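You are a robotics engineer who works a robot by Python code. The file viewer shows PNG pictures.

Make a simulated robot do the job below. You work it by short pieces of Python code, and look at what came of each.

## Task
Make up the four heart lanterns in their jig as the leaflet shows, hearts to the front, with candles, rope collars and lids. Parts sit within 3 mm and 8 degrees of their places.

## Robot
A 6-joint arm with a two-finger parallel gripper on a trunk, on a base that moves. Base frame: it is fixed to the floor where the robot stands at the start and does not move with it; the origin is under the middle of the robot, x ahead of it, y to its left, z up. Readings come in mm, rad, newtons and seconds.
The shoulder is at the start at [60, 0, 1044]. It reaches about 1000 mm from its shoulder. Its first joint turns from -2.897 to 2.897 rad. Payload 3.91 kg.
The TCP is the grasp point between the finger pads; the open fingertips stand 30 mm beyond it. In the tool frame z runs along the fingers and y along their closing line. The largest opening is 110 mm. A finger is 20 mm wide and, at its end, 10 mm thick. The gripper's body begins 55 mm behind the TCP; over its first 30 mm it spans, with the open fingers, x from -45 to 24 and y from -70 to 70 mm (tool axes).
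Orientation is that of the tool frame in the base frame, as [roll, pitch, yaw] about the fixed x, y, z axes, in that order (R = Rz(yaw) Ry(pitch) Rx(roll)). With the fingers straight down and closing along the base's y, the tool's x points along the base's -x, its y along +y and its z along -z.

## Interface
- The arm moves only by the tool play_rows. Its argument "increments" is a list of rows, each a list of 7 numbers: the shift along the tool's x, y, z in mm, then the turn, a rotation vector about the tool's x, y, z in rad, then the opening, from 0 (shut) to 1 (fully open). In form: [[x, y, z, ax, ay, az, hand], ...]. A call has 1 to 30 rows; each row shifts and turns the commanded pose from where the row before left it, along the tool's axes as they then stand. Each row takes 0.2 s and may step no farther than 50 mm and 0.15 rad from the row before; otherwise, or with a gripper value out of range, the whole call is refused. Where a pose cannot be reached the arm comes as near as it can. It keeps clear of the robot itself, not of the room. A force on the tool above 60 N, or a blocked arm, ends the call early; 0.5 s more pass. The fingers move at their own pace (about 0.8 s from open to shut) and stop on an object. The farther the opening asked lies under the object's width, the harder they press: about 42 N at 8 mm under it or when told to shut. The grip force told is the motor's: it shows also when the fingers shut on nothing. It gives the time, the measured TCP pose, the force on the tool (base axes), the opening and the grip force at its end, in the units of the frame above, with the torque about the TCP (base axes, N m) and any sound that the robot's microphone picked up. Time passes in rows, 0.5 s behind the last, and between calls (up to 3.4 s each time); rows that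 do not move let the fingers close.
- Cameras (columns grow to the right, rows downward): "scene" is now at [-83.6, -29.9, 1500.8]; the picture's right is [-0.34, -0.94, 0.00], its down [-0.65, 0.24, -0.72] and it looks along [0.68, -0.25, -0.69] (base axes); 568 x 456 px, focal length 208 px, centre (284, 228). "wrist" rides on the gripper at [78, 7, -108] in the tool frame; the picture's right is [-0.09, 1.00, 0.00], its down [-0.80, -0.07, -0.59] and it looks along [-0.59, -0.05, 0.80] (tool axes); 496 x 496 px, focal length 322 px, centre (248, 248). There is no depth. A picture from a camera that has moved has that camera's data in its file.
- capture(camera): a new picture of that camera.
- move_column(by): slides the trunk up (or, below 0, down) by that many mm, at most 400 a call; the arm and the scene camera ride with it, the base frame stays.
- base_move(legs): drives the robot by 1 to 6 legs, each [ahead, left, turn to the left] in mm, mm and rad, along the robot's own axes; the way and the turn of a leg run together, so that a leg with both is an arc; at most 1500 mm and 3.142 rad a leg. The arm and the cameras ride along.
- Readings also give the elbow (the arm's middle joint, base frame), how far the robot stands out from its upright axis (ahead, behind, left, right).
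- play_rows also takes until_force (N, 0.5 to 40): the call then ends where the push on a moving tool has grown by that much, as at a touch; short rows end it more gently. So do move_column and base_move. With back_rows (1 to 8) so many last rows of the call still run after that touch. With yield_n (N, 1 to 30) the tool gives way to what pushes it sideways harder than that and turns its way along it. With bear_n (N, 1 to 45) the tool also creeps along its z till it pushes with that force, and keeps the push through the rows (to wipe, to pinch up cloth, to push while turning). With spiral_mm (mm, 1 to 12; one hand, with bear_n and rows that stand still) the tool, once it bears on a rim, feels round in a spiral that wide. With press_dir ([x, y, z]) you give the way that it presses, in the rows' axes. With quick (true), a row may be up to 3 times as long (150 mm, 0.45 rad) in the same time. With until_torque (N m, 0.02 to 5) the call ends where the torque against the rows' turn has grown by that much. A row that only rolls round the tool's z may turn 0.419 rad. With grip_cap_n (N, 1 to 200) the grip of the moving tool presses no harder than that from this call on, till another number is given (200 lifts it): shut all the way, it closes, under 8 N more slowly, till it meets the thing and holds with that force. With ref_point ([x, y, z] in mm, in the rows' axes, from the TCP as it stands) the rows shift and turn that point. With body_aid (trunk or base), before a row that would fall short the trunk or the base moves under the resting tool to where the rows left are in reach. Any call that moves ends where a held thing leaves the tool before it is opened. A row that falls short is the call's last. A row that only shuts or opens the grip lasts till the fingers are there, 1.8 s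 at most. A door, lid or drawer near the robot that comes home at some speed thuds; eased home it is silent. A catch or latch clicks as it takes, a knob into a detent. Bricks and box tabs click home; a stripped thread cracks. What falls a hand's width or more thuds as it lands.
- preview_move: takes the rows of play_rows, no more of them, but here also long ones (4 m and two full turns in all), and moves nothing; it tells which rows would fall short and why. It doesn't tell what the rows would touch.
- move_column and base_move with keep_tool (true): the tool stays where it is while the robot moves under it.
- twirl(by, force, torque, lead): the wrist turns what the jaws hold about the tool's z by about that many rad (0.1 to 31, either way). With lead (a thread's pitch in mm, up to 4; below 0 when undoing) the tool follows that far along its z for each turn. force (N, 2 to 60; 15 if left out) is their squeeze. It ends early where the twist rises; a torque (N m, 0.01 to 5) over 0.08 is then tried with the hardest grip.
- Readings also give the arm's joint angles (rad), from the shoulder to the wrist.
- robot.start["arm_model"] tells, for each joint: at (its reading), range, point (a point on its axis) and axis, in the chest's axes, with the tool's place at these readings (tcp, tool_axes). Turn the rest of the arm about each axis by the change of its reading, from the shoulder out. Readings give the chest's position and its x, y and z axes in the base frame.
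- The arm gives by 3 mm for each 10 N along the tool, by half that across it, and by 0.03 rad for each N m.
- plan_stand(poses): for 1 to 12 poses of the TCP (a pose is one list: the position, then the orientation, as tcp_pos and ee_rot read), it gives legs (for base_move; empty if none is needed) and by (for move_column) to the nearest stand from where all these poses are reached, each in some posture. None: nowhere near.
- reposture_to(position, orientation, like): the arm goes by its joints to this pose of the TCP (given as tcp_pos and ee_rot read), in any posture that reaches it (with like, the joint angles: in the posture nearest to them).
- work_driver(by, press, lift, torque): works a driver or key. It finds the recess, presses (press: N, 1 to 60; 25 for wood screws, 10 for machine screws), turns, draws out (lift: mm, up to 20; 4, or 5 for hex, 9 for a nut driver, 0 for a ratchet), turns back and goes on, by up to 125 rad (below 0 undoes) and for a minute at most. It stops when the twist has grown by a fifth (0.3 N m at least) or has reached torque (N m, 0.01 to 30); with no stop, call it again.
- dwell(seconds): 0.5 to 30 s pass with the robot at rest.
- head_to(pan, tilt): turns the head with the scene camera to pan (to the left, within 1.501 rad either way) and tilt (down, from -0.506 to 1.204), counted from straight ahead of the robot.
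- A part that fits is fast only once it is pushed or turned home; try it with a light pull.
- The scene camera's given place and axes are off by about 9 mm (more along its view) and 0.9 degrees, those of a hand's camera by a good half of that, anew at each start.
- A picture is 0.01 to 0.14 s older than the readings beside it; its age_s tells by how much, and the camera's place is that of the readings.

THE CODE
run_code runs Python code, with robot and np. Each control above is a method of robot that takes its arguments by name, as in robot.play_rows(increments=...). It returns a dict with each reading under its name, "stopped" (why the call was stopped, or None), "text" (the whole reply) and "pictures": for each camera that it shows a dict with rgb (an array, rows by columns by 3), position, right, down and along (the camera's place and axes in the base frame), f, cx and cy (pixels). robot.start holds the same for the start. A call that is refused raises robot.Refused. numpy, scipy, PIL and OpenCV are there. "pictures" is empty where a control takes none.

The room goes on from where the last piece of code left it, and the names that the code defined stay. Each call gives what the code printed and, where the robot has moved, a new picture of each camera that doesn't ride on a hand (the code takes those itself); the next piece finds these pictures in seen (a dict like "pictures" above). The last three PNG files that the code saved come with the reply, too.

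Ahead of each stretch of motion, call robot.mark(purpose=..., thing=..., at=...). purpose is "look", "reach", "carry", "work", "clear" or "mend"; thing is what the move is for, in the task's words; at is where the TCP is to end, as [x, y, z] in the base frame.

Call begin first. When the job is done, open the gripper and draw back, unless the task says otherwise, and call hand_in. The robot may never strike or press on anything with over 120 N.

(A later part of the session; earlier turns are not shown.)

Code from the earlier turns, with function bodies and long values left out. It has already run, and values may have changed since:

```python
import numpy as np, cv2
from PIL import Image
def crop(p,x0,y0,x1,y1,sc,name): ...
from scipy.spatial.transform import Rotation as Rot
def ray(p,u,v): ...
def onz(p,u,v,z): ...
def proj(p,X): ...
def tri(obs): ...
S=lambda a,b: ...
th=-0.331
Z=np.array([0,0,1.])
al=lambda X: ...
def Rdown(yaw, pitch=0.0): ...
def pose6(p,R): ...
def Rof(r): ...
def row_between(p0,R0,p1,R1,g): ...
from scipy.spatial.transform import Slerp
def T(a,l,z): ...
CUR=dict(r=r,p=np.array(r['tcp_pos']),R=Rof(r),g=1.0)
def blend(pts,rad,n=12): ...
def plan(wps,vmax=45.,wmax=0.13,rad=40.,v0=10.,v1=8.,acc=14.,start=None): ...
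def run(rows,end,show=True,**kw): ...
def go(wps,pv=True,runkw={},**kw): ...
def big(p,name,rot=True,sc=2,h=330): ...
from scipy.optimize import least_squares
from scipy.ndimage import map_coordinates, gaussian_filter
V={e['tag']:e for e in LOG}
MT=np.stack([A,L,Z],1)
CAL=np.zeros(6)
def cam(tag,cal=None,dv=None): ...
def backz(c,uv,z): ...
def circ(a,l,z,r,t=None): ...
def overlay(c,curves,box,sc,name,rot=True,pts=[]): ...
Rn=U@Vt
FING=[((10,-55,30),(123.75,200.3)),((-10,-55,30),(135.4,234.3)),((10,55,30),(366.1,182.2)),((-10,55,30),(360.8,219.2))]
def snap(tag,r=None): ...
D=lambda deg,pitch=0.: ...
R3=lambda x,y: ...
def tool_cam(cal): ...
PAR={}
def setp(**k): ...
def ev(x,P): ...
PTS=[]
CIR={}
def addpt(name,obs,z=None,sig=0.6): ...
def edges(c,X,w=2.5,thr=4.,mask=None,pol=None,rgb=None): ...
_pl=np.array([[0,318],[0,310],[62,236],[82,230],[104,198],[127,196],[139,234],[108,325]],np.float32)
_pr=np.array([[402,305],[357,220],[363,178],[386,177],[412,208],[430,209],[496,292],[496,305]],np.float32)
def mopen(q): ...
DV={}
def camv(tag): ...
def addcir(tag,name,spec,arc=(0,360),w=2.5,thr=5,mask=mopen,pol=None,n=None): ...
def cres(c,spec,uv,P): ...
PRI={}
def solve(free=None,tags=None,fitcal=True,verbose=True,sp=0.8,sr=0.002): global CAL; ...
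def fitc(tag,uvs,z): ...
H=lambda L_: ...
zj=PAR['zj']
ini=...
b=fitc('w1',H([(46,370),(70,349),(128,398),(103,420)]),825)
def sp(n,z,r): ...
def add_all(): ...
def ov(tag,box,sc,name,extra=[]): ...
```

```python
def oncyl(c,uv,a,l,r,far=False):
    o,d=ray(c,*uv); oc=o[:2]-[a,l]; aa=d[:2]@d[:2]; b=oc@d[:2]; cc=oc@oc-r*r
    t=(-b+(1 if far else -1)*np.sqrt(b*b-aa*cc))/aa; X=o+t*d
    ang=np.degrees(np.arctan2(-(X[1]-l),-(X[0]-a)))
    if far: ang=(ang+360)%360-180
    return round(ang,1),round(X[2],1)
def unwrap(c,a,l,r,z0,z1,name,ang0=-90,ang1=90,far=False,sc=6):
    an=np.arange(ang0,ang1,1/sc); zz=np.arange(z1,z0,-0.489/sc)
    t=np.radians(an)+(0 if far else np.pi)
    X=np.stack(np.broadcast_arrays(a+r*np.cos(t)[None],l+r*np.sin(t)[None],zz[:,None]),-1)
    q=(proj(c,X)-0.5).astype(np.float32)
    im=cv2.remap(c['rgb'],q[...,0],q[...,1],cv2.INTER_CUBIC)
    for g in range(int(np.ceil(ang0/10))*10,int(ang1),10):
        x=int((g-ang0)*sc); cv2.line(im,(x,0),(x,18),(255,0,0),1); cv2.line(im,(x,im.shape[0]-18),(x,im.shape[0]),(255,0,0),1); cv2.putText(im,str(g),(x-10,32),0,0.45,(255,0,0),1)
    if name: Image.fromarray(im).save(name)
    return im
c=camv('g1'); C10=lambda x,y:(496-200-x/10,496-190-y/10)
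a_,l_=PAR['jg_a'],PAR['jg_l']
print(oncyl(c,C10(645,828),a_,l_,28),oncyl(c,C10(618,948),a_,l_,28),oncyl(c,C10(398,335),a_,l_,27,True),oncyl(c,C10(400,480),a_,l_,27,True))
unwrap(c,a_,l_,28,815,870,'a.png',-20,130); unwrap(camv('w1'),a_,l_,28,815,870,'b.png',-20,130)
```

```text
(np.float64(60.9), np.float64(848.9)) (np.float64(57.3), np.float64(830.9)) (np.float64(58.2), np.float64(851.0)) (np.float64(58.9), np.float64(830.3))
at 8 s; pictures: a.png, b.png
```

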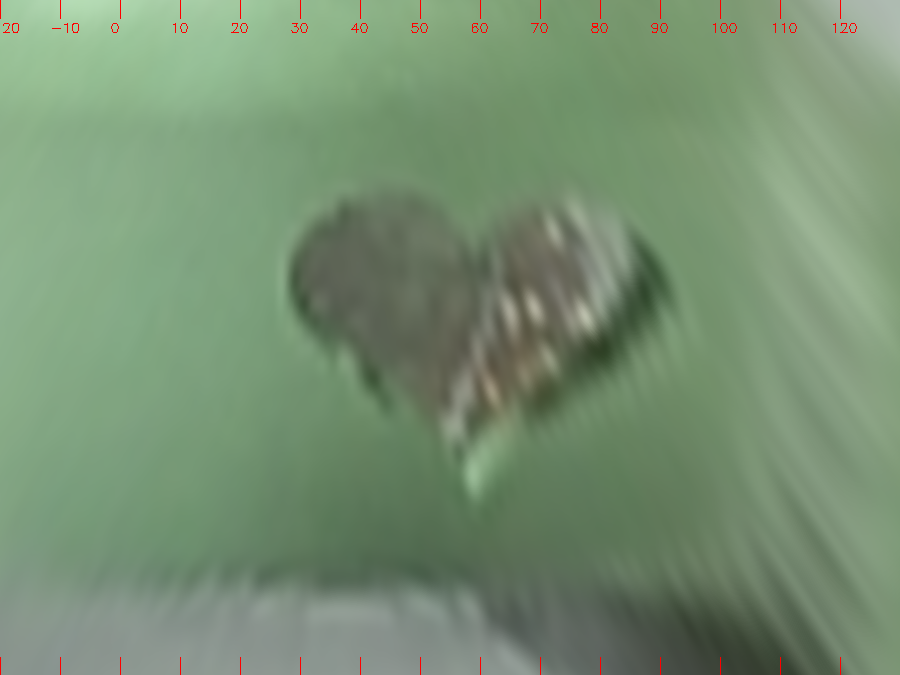

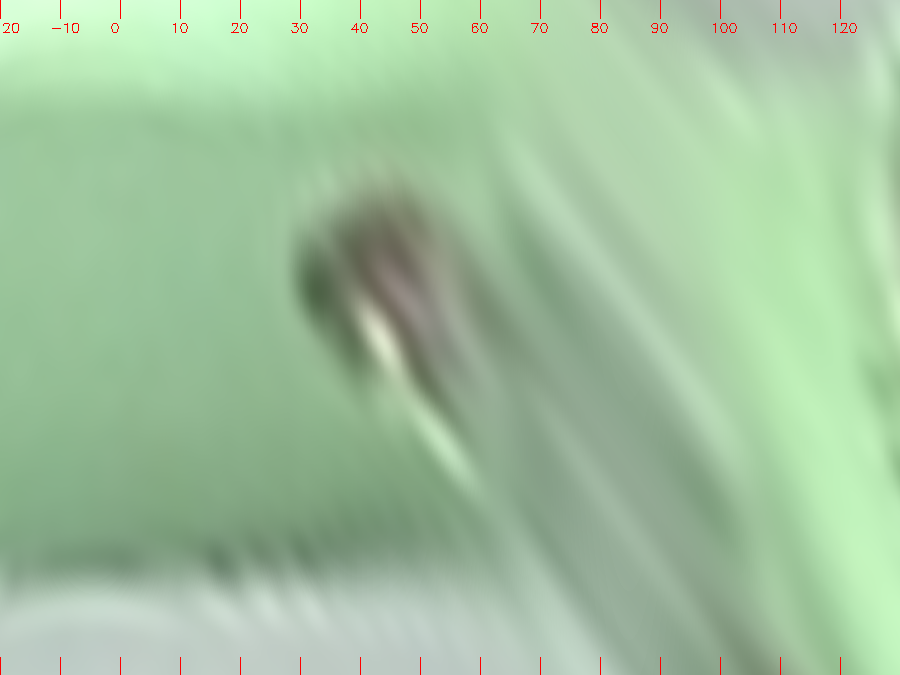

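```python
def toolpose(tag):
    c=camv(tag); ct=tool_cam(CAL)
    Rc=np.stack([c['right'],c['down'],c['along']],1); Rt=np.stack([ct['right'],ct['down'],ct['along']],1)
    R=Rc@Rt.T; return MT@(c['position']-R@ct['position']), MT@R
def sync(tag):
    p,R=toolpose(tag); e=V[tag]
    print('sync: vis-cmd',al(p-CUR['p']),Rot.from_matrix(R@CUR['R'].T).as_rotvec().round(4),'vis-read',al(p-e['tcp']),Rot.from_matrix(R@e['R'].T).as_rotvec().round(4))
    CUR['p']=p; CUR['R']=Slerp([0,1],Rot.from_matrix([R,e['R']]))(0.4).as_matrix()
def grip(g,**kw):
    return run([[0,0,0,0,0,0,float(g)]],(CUR['p'],CUR['R'],g),**kw)
sync('g1')
a_,l_=PAR['jg_a'],PAR['jg_l']
r=go([(T(a_,l_,930),D(59.5),0.70),(T(a_,l_,868),D(59.5),0.66)],rad=25,v1=6)
p=snap('g2'); big(p,'a.png',sc=3)
```

```text
sync: vis-cmd [ 0.3 -0.1  1.4] [-0.0041 -0.0006  0.0003] vis-read [ 2.   1.3 -0.6] [-0.0007  0.0031  0.0037]
n 6 t 9.8 tcp(al) [775.1 436.6 867.5] err [-1.  -1.9 -0.5] [ 0.0045  0.0065 -0.0009] F [-0.2, 0.1, -0.1] open 77.9 gf 0.0 stop None []
at 10 s; pictures: scene, a.png
```

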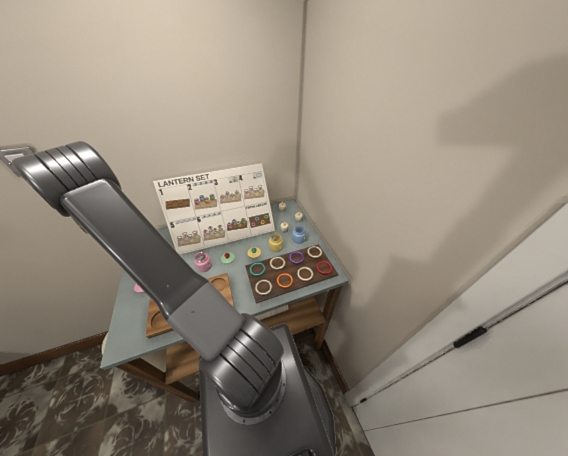

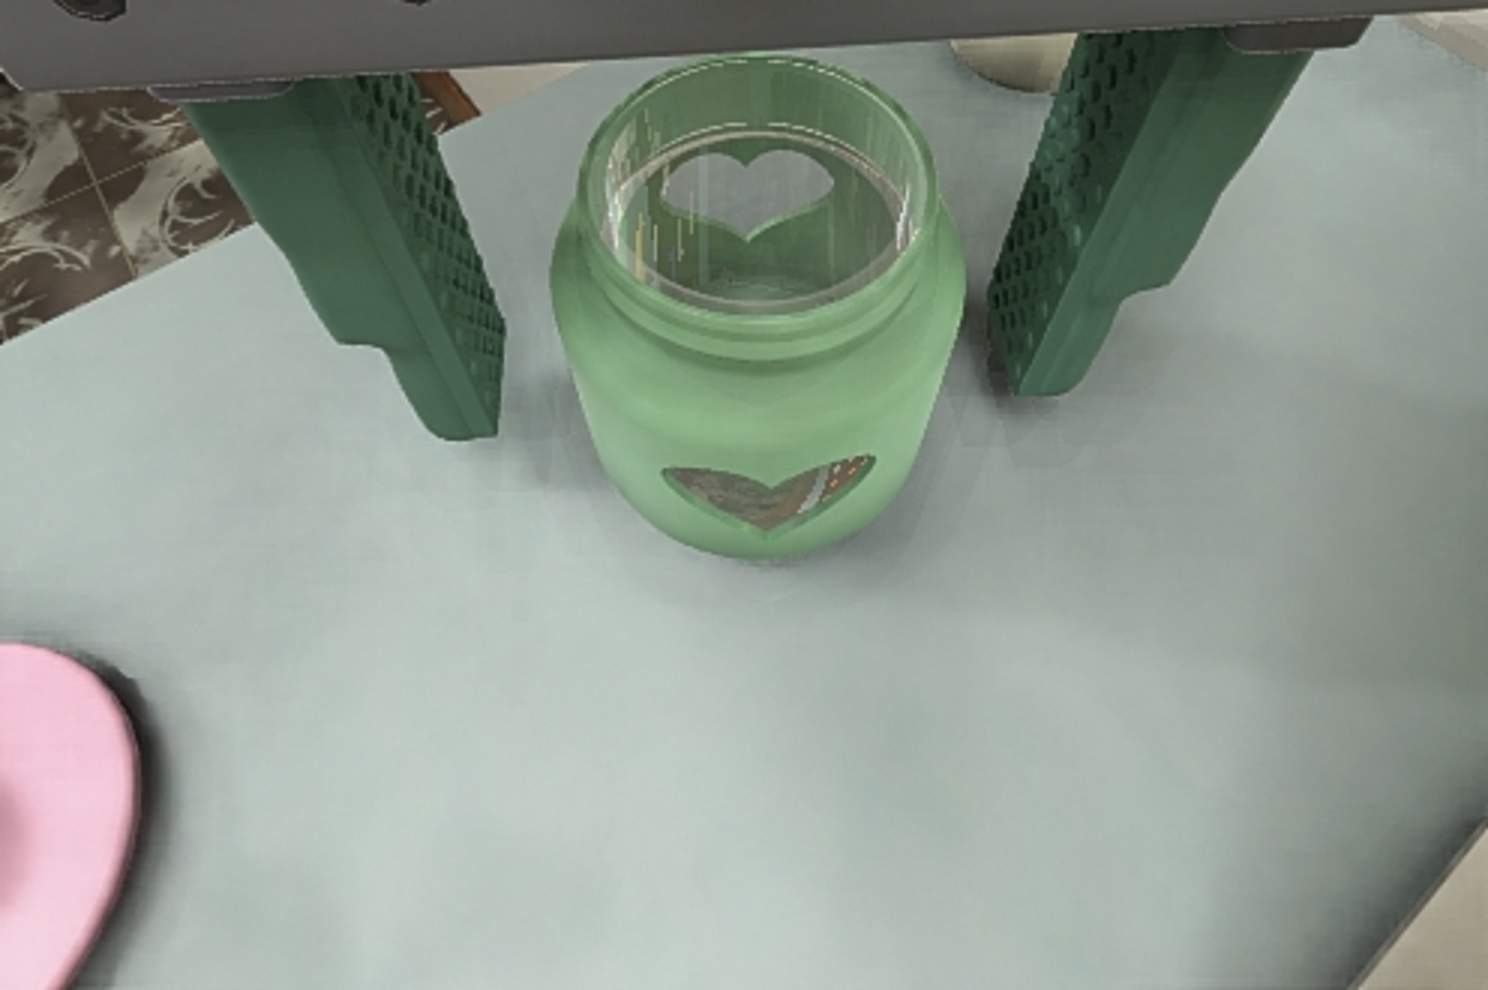

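```python
print(CUR['r']['opening'])
addcir('g2','jgrim',sp('jg','zr','rn'),arc=(100,260),w=4,mask=None)
addcir('g2','jgbot',sp('jg','zt','rj'),arc=(-55,55),w=4,mask=None)
addcir('g2','lp',sp('lp','zl','rl'),w=4,mask=None)
del CIR[('w1','jgrim')], CIR[('g1','jgrim')]
solve(verbose=2)
ov('g2',(160,120,330,330),6,'a.png',extra=[circ(PAR['jg_a'],PAR['jg_l'],861,28)])
crop(np.ascontiguousarray(V['g2']['p']['rgb'][::-1,::-1]),170,175,335,365,6,'b.png')
```

```text
77.9
CAL [-2.2123e+00 -4.8800e-01  6.3098e+00 -5.8000e-03  1.0500e-02 -3.3000e-03] sd [0.4724 0.3921 0.5437 0.0022 0.0018 0.0021] cost 97.8
g1 [-0.6 -1.1  0. ] [-0.0013 -0.0001  0.0005]; g2 [0.4 0.7 0.2] [ 0.0015  0.0027 -0.0011]; w0 [ 0.1 -0.6 -0.3] [-0.0007 -0.0008 -0.0006]; w1 [0.5 0.8 0.4] [-0.0008 -0.0013  0.0006]; w2 [-0.4  0.1 -0.4] [-0.0003  0.0008  0.0006]; 
zj=838.0±0.9, zt=821.5±1.3, scBL_a=562.7±1.1, scBL_l=386.1±0.8, scBL_z=839.0±2.2, jBL_a=584.8±0.9, jBL_l=408.8±0.8, jBR_a=589.0±1.1, jBR_l=149.5±1.0, lfc_a=752.9±2.0, lfc_l=330.3±0.8, lfc_z=826.5±4.0, lfi_a=757.1±1.2, lfi_l=321.1±0.7, lfi_z=830.5±1.9, rosep_a=646.7±0.7, rosep_l=444.8±0.8, rosep_z=845.3±1.7, roseb_a=643.9±0.7, roseb_l=334.2±0.6, roseb_z=843.0±1.5, hP_a=776.1±1.4, hP_l=303.4±0.7, hP_z=865.4±1.8, hY_a=775.8±1.4, hY_l=264.9±0.7, hY_z=862.0±1.7, hBL_a=547.1±0.7, hBL_l=308.3±0.6, hBR_a=549.4±0.8, hBR_l=188.4±0.8, hFR_a=488.4±0.7, hFR_l=247.1±0.7, hFL_a=486.2±0.6, hFL_l=367.0±0.6, rh=29.8±0.1, zl=824.3±1.0, rl=27.5±0.1, lp_a=647.2±0.6, lp_l=445.0±0.6, zr=881.2±1.0, rn=19.9±0.3, jg_a=776.0±0.8, jg_l=438.2±0.7, rj=28.2±0.2, lb_a=644.0±0.7, lb_l=333.9±0.6, lg_a=672.2±1.0, lg_l=137.8±0.9
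{('w0', 'scBL_a'): [-0.19, 0.0], ('w1', 'scBL_a'): [0.13, -0.04], ('w0', 'jBL_a'): [-0.34, 0.66], ('w1', 'jBL_a'): [0.13, -0.36], ('w0', 'jBR_a'): [0.1, 0.14], ('w1', 'jBR_a'): [-0.11, -0.04], ('w1', 'lfc_a'): [0.22, 0.24], ('g1', 'lfc_a'): [-0.01, -0.15], ('w1', 'lfi_a'): [0.03, 0.19], ('g1', 'lfi_a'): [0.02, -0.05], ('w2', 'lfi_a'): [-0.0, -0.04], ('w1', 'rosep_a'): [-0.14, -0.15], ('g1', 'rosep_a'): [0.01, 0.1], ('w1', 'roseb_a'): [0.15, -0.33], ('g1', 'roseb_a'): [-0.06, 0.03], ('w0', 'roseb_a'): [-0.19, 0.23], ('w1', 'hP_a'): [-0.22, 0.51], ('g1', 'hP_a'): [0.04, 0.05], ('w2', 'hP_a'): [0.03, -0.27], ('w1', 'hY_a'): [0.07, -0.39], ('g1', 'hY_a'): [-0.18, 0.16], ('w2', 'hY_a'): [0.06, -0.07], ('w1', 'hBL'): (93, 0.19), ('w0', 'hBL'): (43, 0.18), ('w1', 'hBR'): (81, 0.21), ('w0', 'hBR'): (31, 0.16), ('w1', 'hFR'): (69, 0.15), ('w0', 'hFR'): (29, 0.36), ('w1', 'hFL'): (61, 0.16), ('w0', 'hFL'): (74, 0.31), ('w1', 'lp'): (83, 0.11), ('w1', 'lb'): (81, 0.12), ('w1', 'lg'): (65, 0.4), ('g1', 'lp'): (139, 0.11), ('w0', 'lp'): (34, 0.12), ('g1', 'lb'): (75, 0.08), ('w0', 'lb'): (40, 0.14), ('w1', 'jgbot'): (29, 0.48), ('g1', 'jgbot'): (49, 0.44), ('g2', 'jgrim'): (96, 1.88), ('g2', 'jgbot'): (67, 0.91), ('g2', 'lp'): (56, 0.67)}
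at 10 s; pictures: a.png, b.png
```

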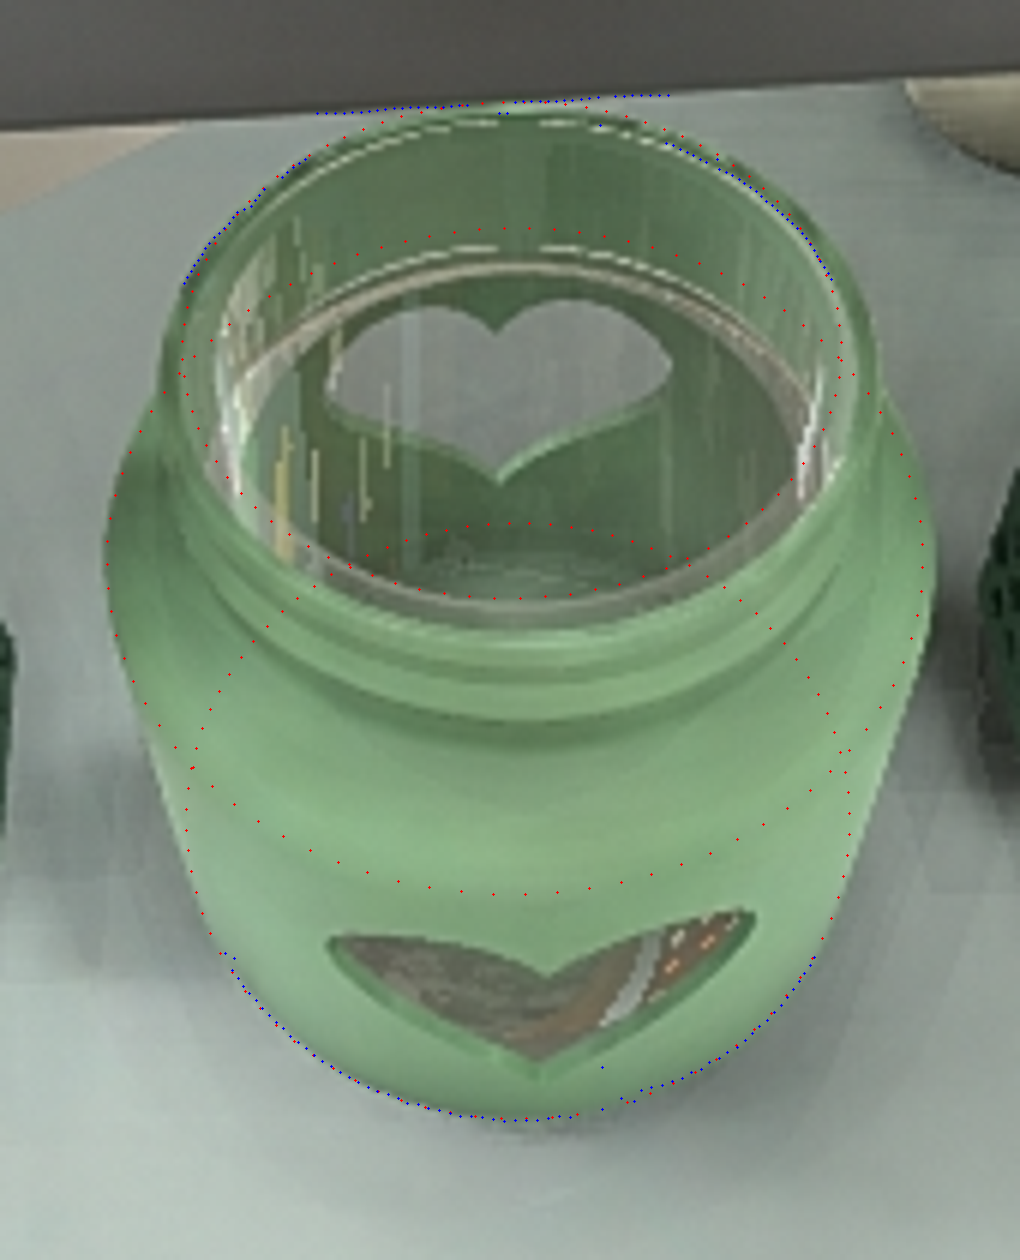

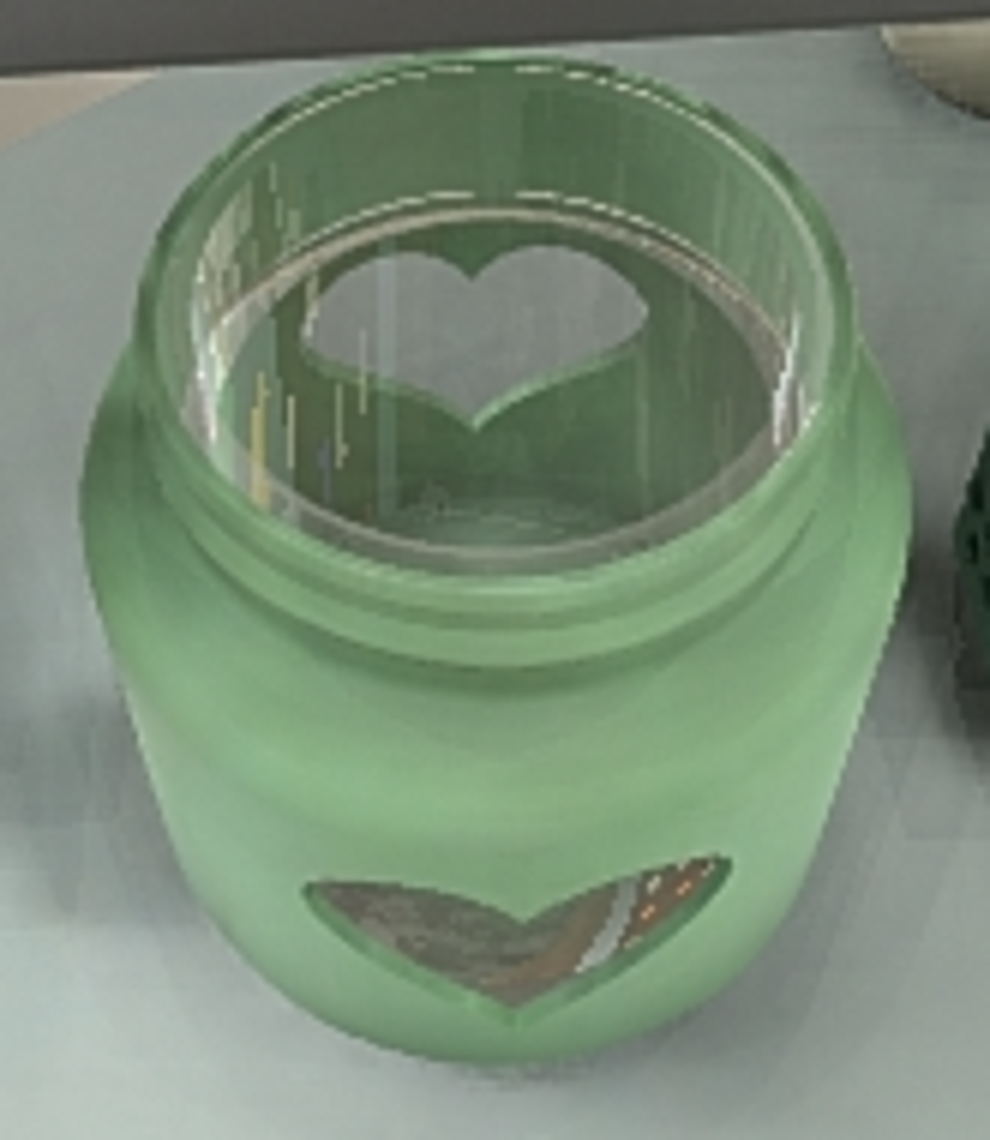

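```python
B6=lambda L_:np.array([(496-170-x/6,496-175-y/6) for x,y in L_])
CIR[('g2','jgrim')]=(sp('jg','zr','rn'),B6([(137,320),(152,255),(200,175),(270,110),(360,68),(480,49),(600,62),(700,103),(790,180),(840,255),(856,320)]))
solve(verbose=False)
def mbody(q): return q[1]>322-q[0]*0.057
addcir('g2','jgrim',sp('jg','zr','rn'),arc=(95,265),w=1.0,mask=mbody)
addcir('g2','jgbot',sp('jg','zt','rj'),arc=(-55,55),w=1.5,mask=None); addcir('g2','lp',sp('lp','zl','rl'),w=1.5,mask=None)
setp(zs=861.)
addcir('g2','jgsh1',sp('jg','zs','rj'),arc=(80,105),w=1.5,mask=None);addcir('g2','jgsh2',sp('jg','zs','rj'),arc=(-105,-80),w=1.5,mask=None)
PRI['zs']=(861,2)
solve(verbose=1)
c=camv('g2'); a_,l_=PAR['jg_a'],PAR['jg_l']
for z in (876,878,880): print(z,fitc('g2',B6([(480,575),(300,531),(700,527),(480,68),(280,118),(700,118)]),z))
print([oncyl(c,u,a_,l_,28) for u in B6([(523,922),(513,1022),(303,890),(732,862)])],[oncyl(c,u,a_,l_,27,True) for u in B6([(472,278),(476,427)])])
ov('g2',(160,120,330,330),6,'a.png')
tp,tR=toolpose('g2'); print(al(tp), tR.T@(T(a_,l_,818)-tp))
robot.mark(purpose='reach',thing='green jar',at=list(map(float,CUR['p'])))
r=grip(0.0,grip_cap_n=20)
p=snap('g3'); big(p,'b.png',sc=3)
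```

```text
CAL [-2.2862e+00  6.1800e-02  6.3590e+00 -5.7000e-03  7.6000e-03 -5.5000e-03] sd [0.4606 0.3856 0.5355 0.0022 0.0018 0.0021] cost 61.3
g1 [-0.6 -1.2  0.2] [-0.0011  0.0002  0.0013]; g2 [0.3 0.6 0.1] [-0.0008  0.0002 -0.0014]; w0 [ 0.1 -0.4 -0.4] [ 0.0006 -0.0003 -0.0009]; w1 [0.6 0.9 0.3] [ 0.0004 -0.002   0.0009]; w2 [-0.3  0.1 -0.2] [-0.0001  0.0006  0.0005]; 
zj=837.9±0.9, zt=822.1±1.2, scBL_a=562.9±1.1, scBL_l=385.7±0.8, scBL_z=838.8±2.2, jBL_a=584.9±0.9, jBL_l=408.4±0.8, jBR_a=589.4±1.1, jBR_l=148.7±1.0, lfc_a=753.2±2.0, lfc_l=330.0±0.8, lfc_z=826.5±4.0, lfi_a=757.9±1.2, lfi_l=320.6±0.7, lfi_z=829.8±1.9, rosep_a=646.8±0.7, rosep_l=444.4±0.8, rosep_z=845.2±1.7, roseb_a=644.1±0.7, roseb_l=333.8±0.6, roseb_z=843.0±1.5, hP_a=776.9±1.4, hP_l=303.0±0.7, hP_z=864.7±1.8, hY_a=776.5±1.4, hY_l=264.3±0.7, hY_z=861.6±1.7, hBL_a=547.3±0.7, hBL_l=307.8±0.6, hBR_a=549.8±0.8, hBR_l=187.7±0.8, hFR_a=488.7±0.7, hFR_l=246.6±0.7, hFL_a=486.4±0.6, hFL_l=366.6±0.6, rh=29.8±0.1, zl=824.1±0.9, rl=27.5±0.1, lp_a=647.3±0.6, lp_l=444.6±0.6, zr=878.7±0.9, rn=22.1±0.2, jg_a=776.1±0.8, jg_l=437.9±0.7, rj=28.4±0.2, lb_a=644.3±0.7, lb_l=333.5±0.6, lg_a=672.8±1.0, lg_l=136.9±0.9, zs=861.2±0.9
876 (np.float64(777.3638131271072), np.float64(440.101023673752), np.float64(21.349024077032905))
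878 (np.float64(776.3548015052472), np.float64(438.68902149304387), np.float64(20.890407710682847))
880 (np.float64(775.3457898833924), np.float64(437.2770193123446), np.float64(20.431791344342184))
[(np.float64(58.3), np.float64(848.4)), (np.float64(57.3), np.float64(830.0)), (np.float64(26.9), np.float64(846.3)), (np.float64(89.6), np.float64(846.7))] [(np.float64(58.4), np.float64(850.0)), (np.float64(57.9), np.float64(829.6))]
[774.6 436.5 866.8] [-1.97786472 -0.78269963 48.77914617]
n 1 t 11.3 tcp(al) [775.4 437.1 867.3] err [-0.6 -1.4 -0.7] [0.0021 0.0031 0.0001] F [-0.2, -0.4, 0.6] open 56.8 gf 20.6 stop None []
at 11 s; pictures: scene, a.png, b.png
```

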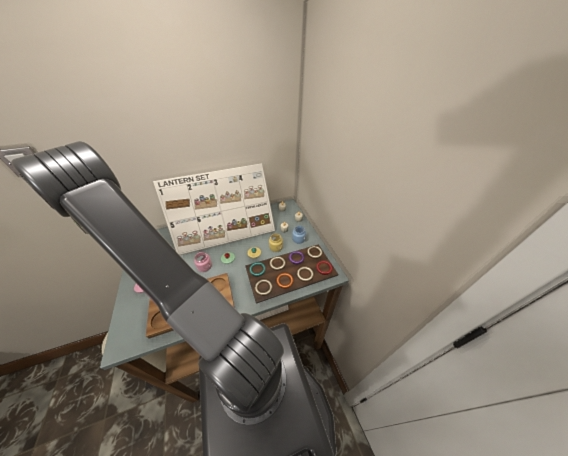

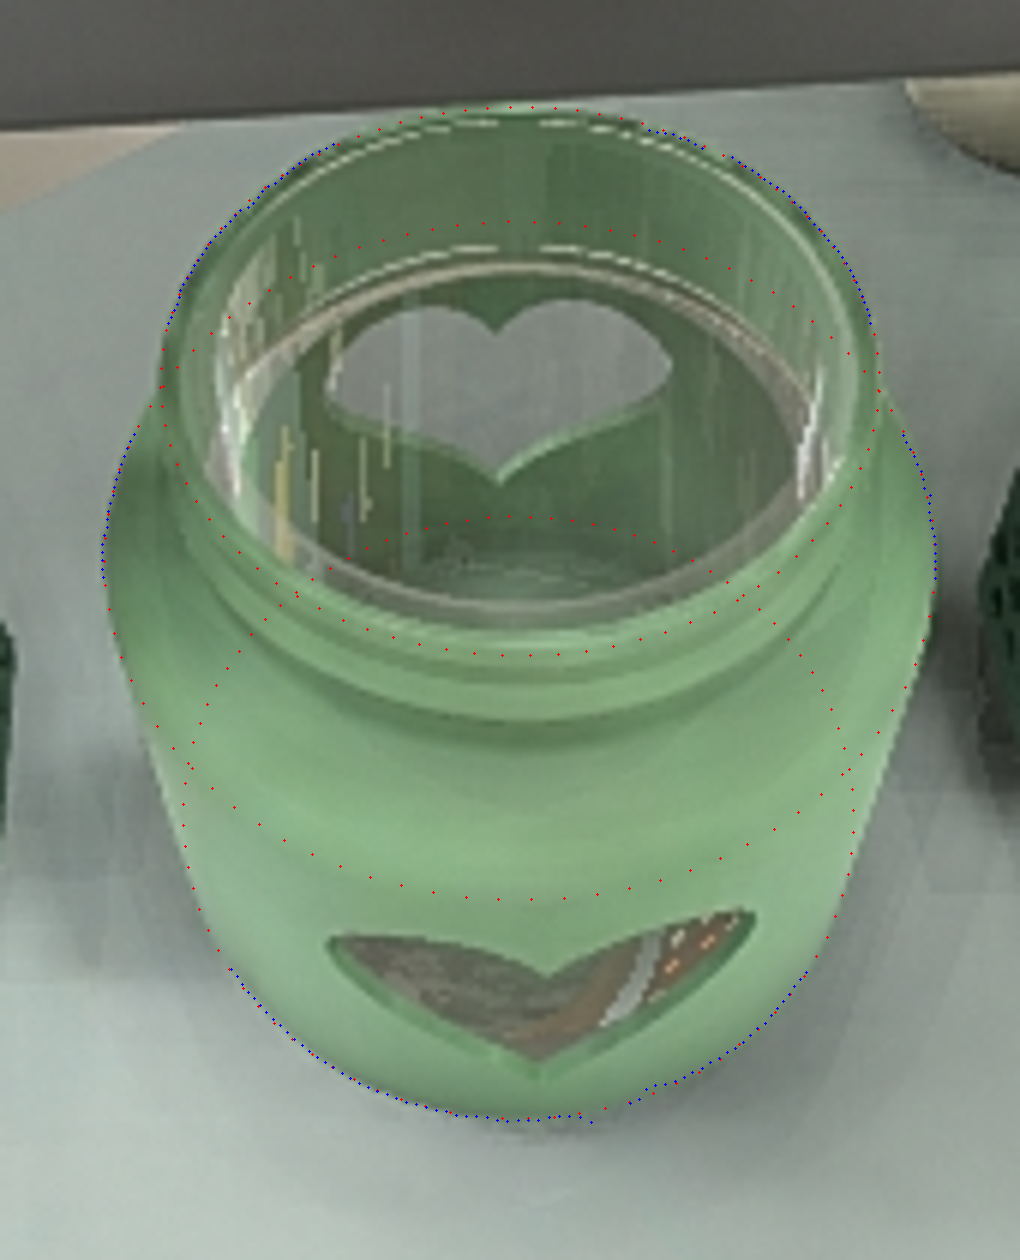

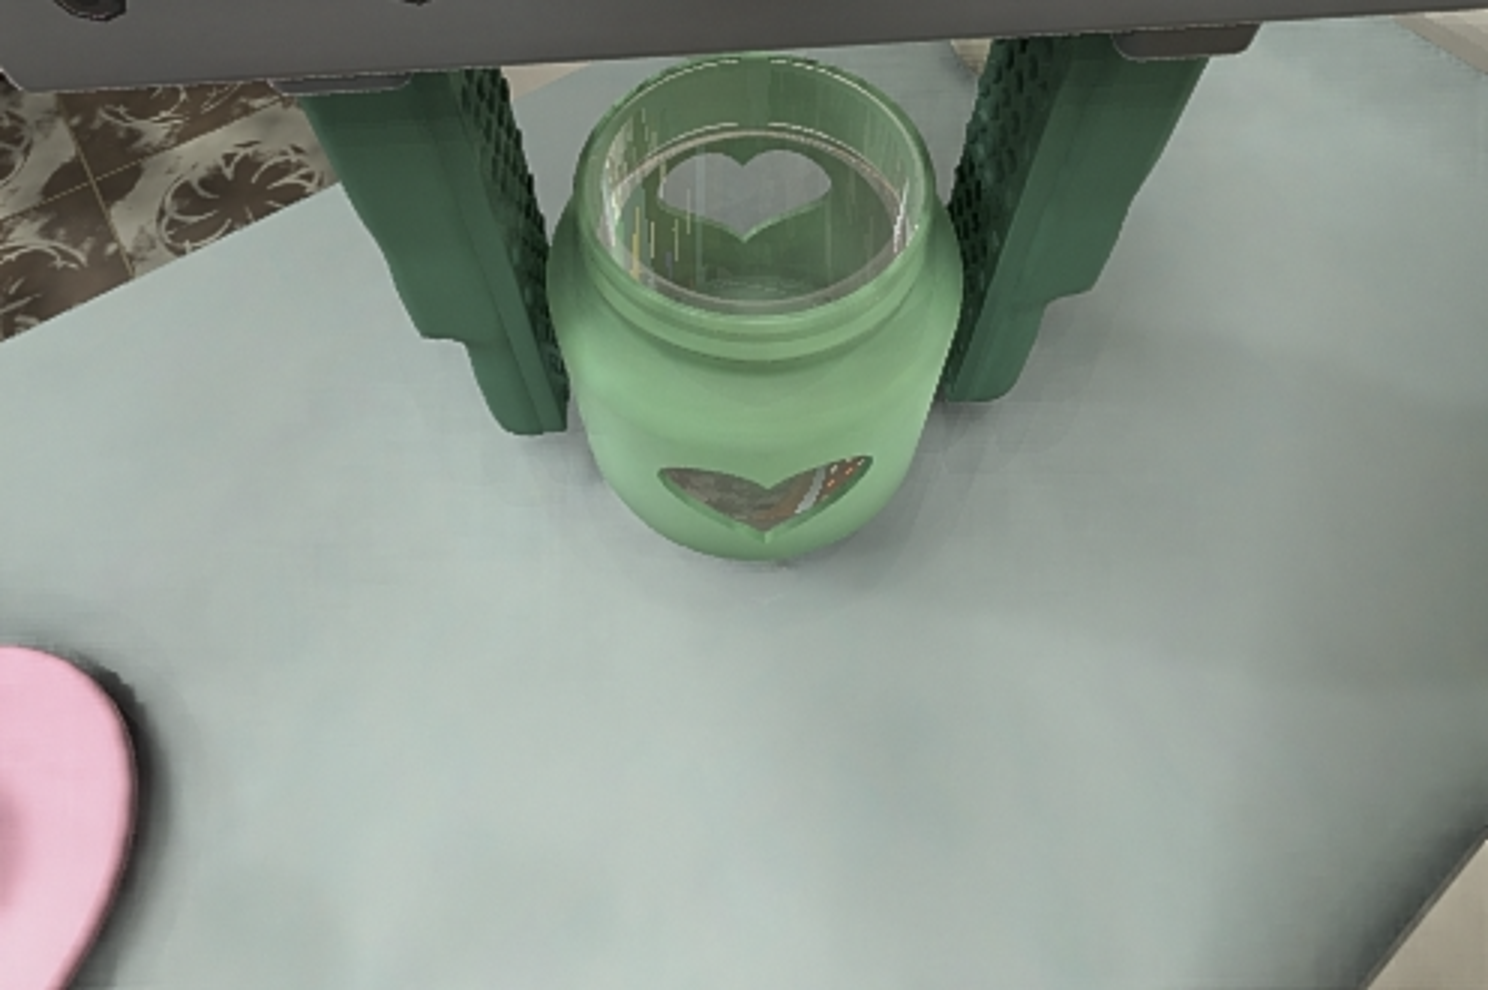

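```python
FL=np.diag([-1.,1,-1])
def handcam(tag):
    ct=tool_cam(CAL); c={k:(FL@v if k in('position','right','down','along') else v) for k,v in ct.items()}
    c['rgb']=V[tag]['p']['rgb']; return c
def fitbody(c,x0,parts,free=(0,1),ws=(3,1.5,1.0),mask=mbody,name=None,box=None,sc=5,thr=5,sig=None):
    """parts: (dz,r,arc[,pol]); x=(a,l,z,dr) ; level circles on one upright axis"""
    x=np.array(list(x0)+[0.]*(4-len(x0)),float); free=list(free)
    for w in ws:
        obs=[]
        for pt in parts:
            dz,r_,arc=pt[:3]; b=np.arctan2(c['position'][1]-x[1],c['position'][0]-x[0])
            dist=np.linalg.norm(c['position']-[x[0],x[1],x[2]+dz]); n=max(8,int(np.radians(arc[1]-arc[0])*r_*322/dist/1.3))
            uv=edges(c,circ(x[0],x[1],x[2]+dz,r_+x[3],b+np.radians(np.linspace(*arc,n))),w,thr,mask,pt[3] if len(pt)>3 else None)
            if len(uv)>2: obs.append((dz,r_,uv))
        def f(y):
            xx=x.copy(); xx[free]=y
            return np.concatenate([cres(c,(xx[0],xx[1],xx[2]+dz,r_+xx[3]),uv,{}) for dz,r_,uv in obs])
        s=least_squares(f,x[free],loss='cauchy',f_scale=0.4); x[free]=s.x
    e=f(s.x)
    if name:
        q=proj(c,np.concatenate([circ(x[0],x[1],x[2]+p[0],p[1]+x[3]) for p in parts]))
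        box=box or (int(max(0,q[:,0].min()-15)),int(max(0,q[:,1].min()-15)),int(min(496,q[:,0].max()+15)),int(min(496,q[:,1].max()+15)))
        overlay(c,[circ(x[0],x[1],x[2]+p[0],p[1]+x[3]) for p in parts],box,sc,name,pts=[o[2] for o in obs])
    return x,len(e),round(float(np.median(abs(e))),2)
JAR=[(0,22.1,(95,265)),(-56.6,28.4,(-55,55))]
JARS=JAR+[(-17.5,28.4,(80,105)),(-17.5,28.4,(-105,-80))]
print(fitbody(handcam('g2'),(2,0.8,12),JARS,free=(0,1,2)))
hj=fitbody(handcam('g3'),(2,0,12),JAR,free=(0,1,2),name='a.png'); print(hj)
hj=hj[0]; c=handcam('g3')
print([oncyl(c,R3(*u),hj[0],hj[1],28.4) for u in [(768,490),(766,539),(658,472),(873,458)]],[oncyl(c,R3(*u),hj[0],hj[1],27,True) for u in [(743,163),(745,240)]])
JY=1.05
def over(a,l,z,off,deg):
    """TCP place that puts the held thing's axis (hand offset off) over table point a,l"""
    R=D(deg); return T(a,l,z)-R@FL@np.array([off[0],off[1],0])
sync('g2')
tp=over(PAR['hBR_a'],PAR['hBR_l'],901,hj,JY+1.2)
robot.mark(purpose='carry',thing='green jar',at=list(map(float,tp-22*Z)))
r=go([(CUR['p']+85*Z,D(55),0),(tp+55*Z,D(JY+1.2),0),(tp,None,0)],rad=45,v1=6)
p=snap('g4'); big(p,'b.png',sc=3)
```

```text
(array([ 2.67129556, -0.0975684 , 10.26614849,  0.        ]), 185, 0.33)
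(array([ 2.23109359,  0.34577455, 10.77882069,  0.        ]), 177, 0.37)
[(np.float64(-0.2), np.float64(-18.7)), (np.float64(-0.2), np.float64(-36.8)), (np.float64(-30.7), np.float64(-19.4)), (np.float64(31.2), np.float64(-20.4))] [(np.float64(-2.1), np.float64(-16.3)), (np.float64(-2.7), np.float64(-37.2))]
sync: vis-cmd [-1.4 -2.  -1.2] [ 0.0029  0.0049 -0.001 ] vis-read [-0.4 -0.1 -0.7] [-0.0015 -0.0016 -0.0001]
n 13 t 14.8 tcp(al) [548.4 188.9 901.2] err [0.8 1.6 0.2] [ 0.0008 -0.0065  0.0001] F [-0.2, -1.1, -1.6] open 57.2 gf 18.9 stop None []
at 15 s; pictures: scene, a.png, b.png
```

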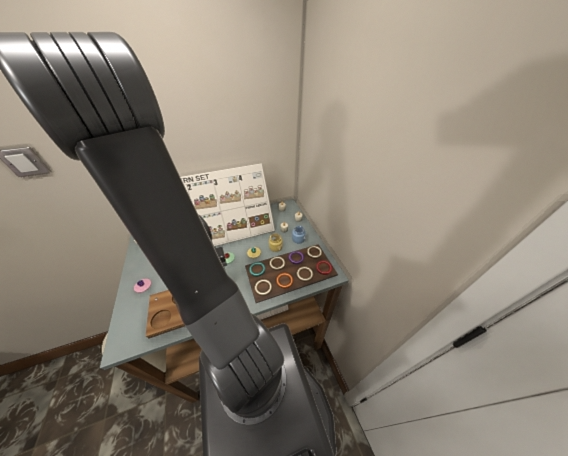

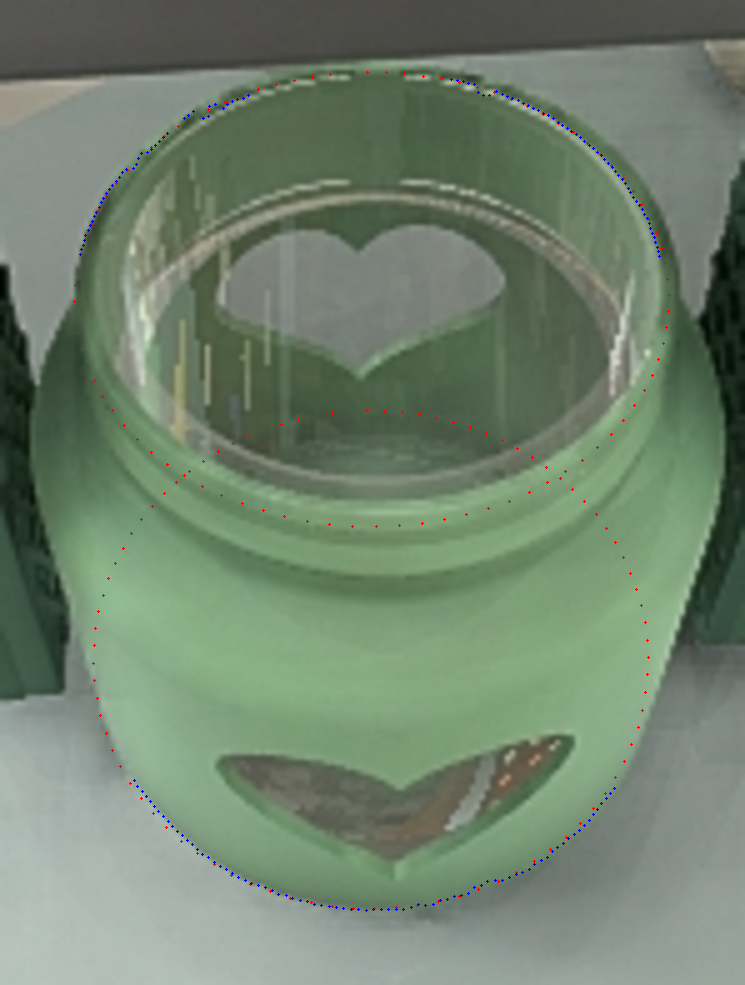

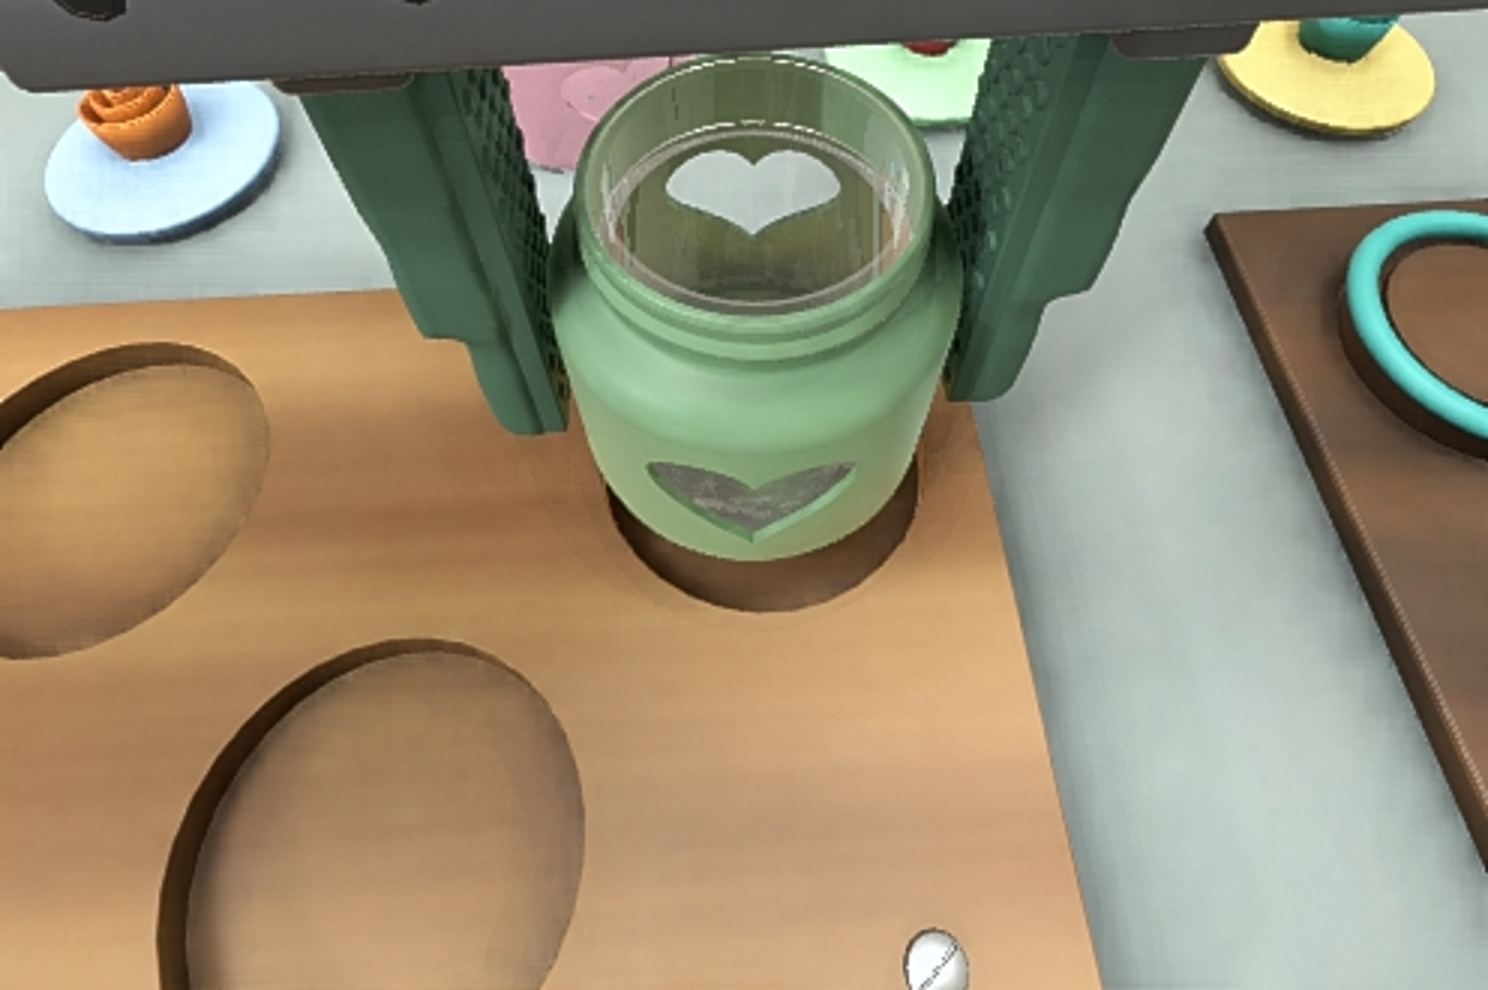

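```python
def mask_box(*boxes):
    def m(q):
        if mbody(q): return True
        return any(x0<q[0]<x1 and y0<q[1]<y1 for x0,y0,x1,y1 in boxes)
    return m
def addjig(tag,names,ws=(4,1.2),mask=mbody,arcs={},free=[],thr=6):
    for w in ws:
        for n in names: addcir(tag,n,sp(n,'zj','rh'),arc=arcs.get(n,(-180,180)),w=w,thr=thr,mask=mask)
        solve(free=free,tags=[tag],fitcal=False,verbose=False)
addjig('g4',['hBR','hFR','hBL'],arcs={'hBR':(-75,75),'hFR':(-90,90),'hBL':(-90,90)},ws=(5,2))
addjig('g4',['hBR','hFR','hBL'],arcs={'hBR':(-75,75)},ws=(1.2,))
solve(verbose=1)
ov('g4',(130,0,496,330),3,'a.png')
def heart(c,hj,name='b.png',a0=-50,a1=50):
    n=unwrap(c,hj[0],hj[1],28.4,hj[2]-58,hj[2]-18,None,a0,a1); f=unwrap(c,hj[0],hj[1],27,hj[2]-58,hj[2]-18,None,a0,a1,far=True)
    Image.fromarray(np.hstack([n,f])).save(name)
c=handcam('g4')
JARH=[(-56.6,28.4,(-60,60))]
hj=fitbody(c,(2,0,11.9),JARH,free=(0,1),ws=(2,1)); print(hj); hj=hj[0]
heart(c,hj)
tp,tR=toolpose('g4'); print('tool',al(tp),'jar bottom',al(tp+tR@FL@np.array([hj[0],hj[1],hj[2]-60.7])),'hole',PAR['hBR_a'],PAR['hBR_l'],'yaw',np.degrees(np.arctan2(-tR[1,0],-tR[0,0])-th),'tilt',al(tR[:,2]*1000))
```

```text
CAL [-2.1886e+00  2.2270e-01  6.3549e+00 -6.3000e-03  6.8000e-03 -5.1000e-03] sd [0.4274 0.3641 0.5235 0.0018 0.0017 0.0019] cost 71.1
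g1 [-0.8 -1.4  0.3] [-0.0012  0.0003  0.0013]; g2 [0.2 0.4 0.2] [-0.0008  0.0004 -0.0014]; g4 [ 0.6  0.1 -0.3] [-0.0008 -0.0008 -0.0002]; w0 [-0.1 -0.3 -0.4] [ 0.0009 -0.     -0.0009]; w1 [0.4 0.9 0.4] [ 0.0007 -0.0018  0.0007]; w2 [-0.4  0.2 -0.3] [-0.0001  0.0008  0.0007]; 
zj=838.1±0.8, zt=822.3±1.1, scBL_a=562.7±1.0, scBL_l=385.7±0.8, scBL_z=839.0±2.1, jBL_a=584.7±0.9, jBL_l=408.3±0.7, jBR_a=589.0±1.0, jBR_l=148.6±0.9, lfc_a=753.0±2.0, lfc_l=329.8±0.7, lfc_z=826.8±4.0, lfi_a=757.7±1.2, lfi_l=320.4±0.6, lfi_z=830.1±1.8, rosep_a=646.7±0.7, rosep_l=444.3±0.8, rosep_z=845.3±1.7, roseb_a=643.9±0.6, roseb_l=333.8±0.6, roseb_z=843.2±1.4, hP_a=776.6±1.3, hP_l=302.8±0.7, hP_z=865.0±1.7, hY_a=776.2±1.3, hY_l=264.2±0.7, hY_z=861.9±1.6, hBL_a=547.1±0.6, hBL_l=307.8±0.5, hBR_a=549.4±0.7, hBR_l=187.7±0.6, hFR_a=488.2±0.6, hFR_l=246.7±0.5, hFL_a=486.2±0.6, hFL_l=366.7±0.5, rh=29.8±0.1, zl=824.3±0.8, rl=27.5±0.1, lp_a=647.2±0.6, lp_l=444.5±0.5, zr=878.9±0.8, rn=22.0±0.2, jg_a=775.9±0.7, jg_l=437.7±0.7, rj=28.4±0.2, lb_a=644.1±0.6, lb_l=333.4±0.5, lg_a=672.4±0.8, lg_l=136.7±0.8, zs=861.4±0.9
(array([ 1.75758107, -0.12200684, 11.9       ,  0.        ]), 88, 0.12)
tool [548.6 189.4 900.2] jar bottom [550.8 189.4 851.4] hole 549.4489560966392 187.67217010556266 yaw 2.22452359164665 tilt [ 7.7e+00  2.0e-01 -1.0e+03]
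at 15 s; pictures: a.png, b.png
```

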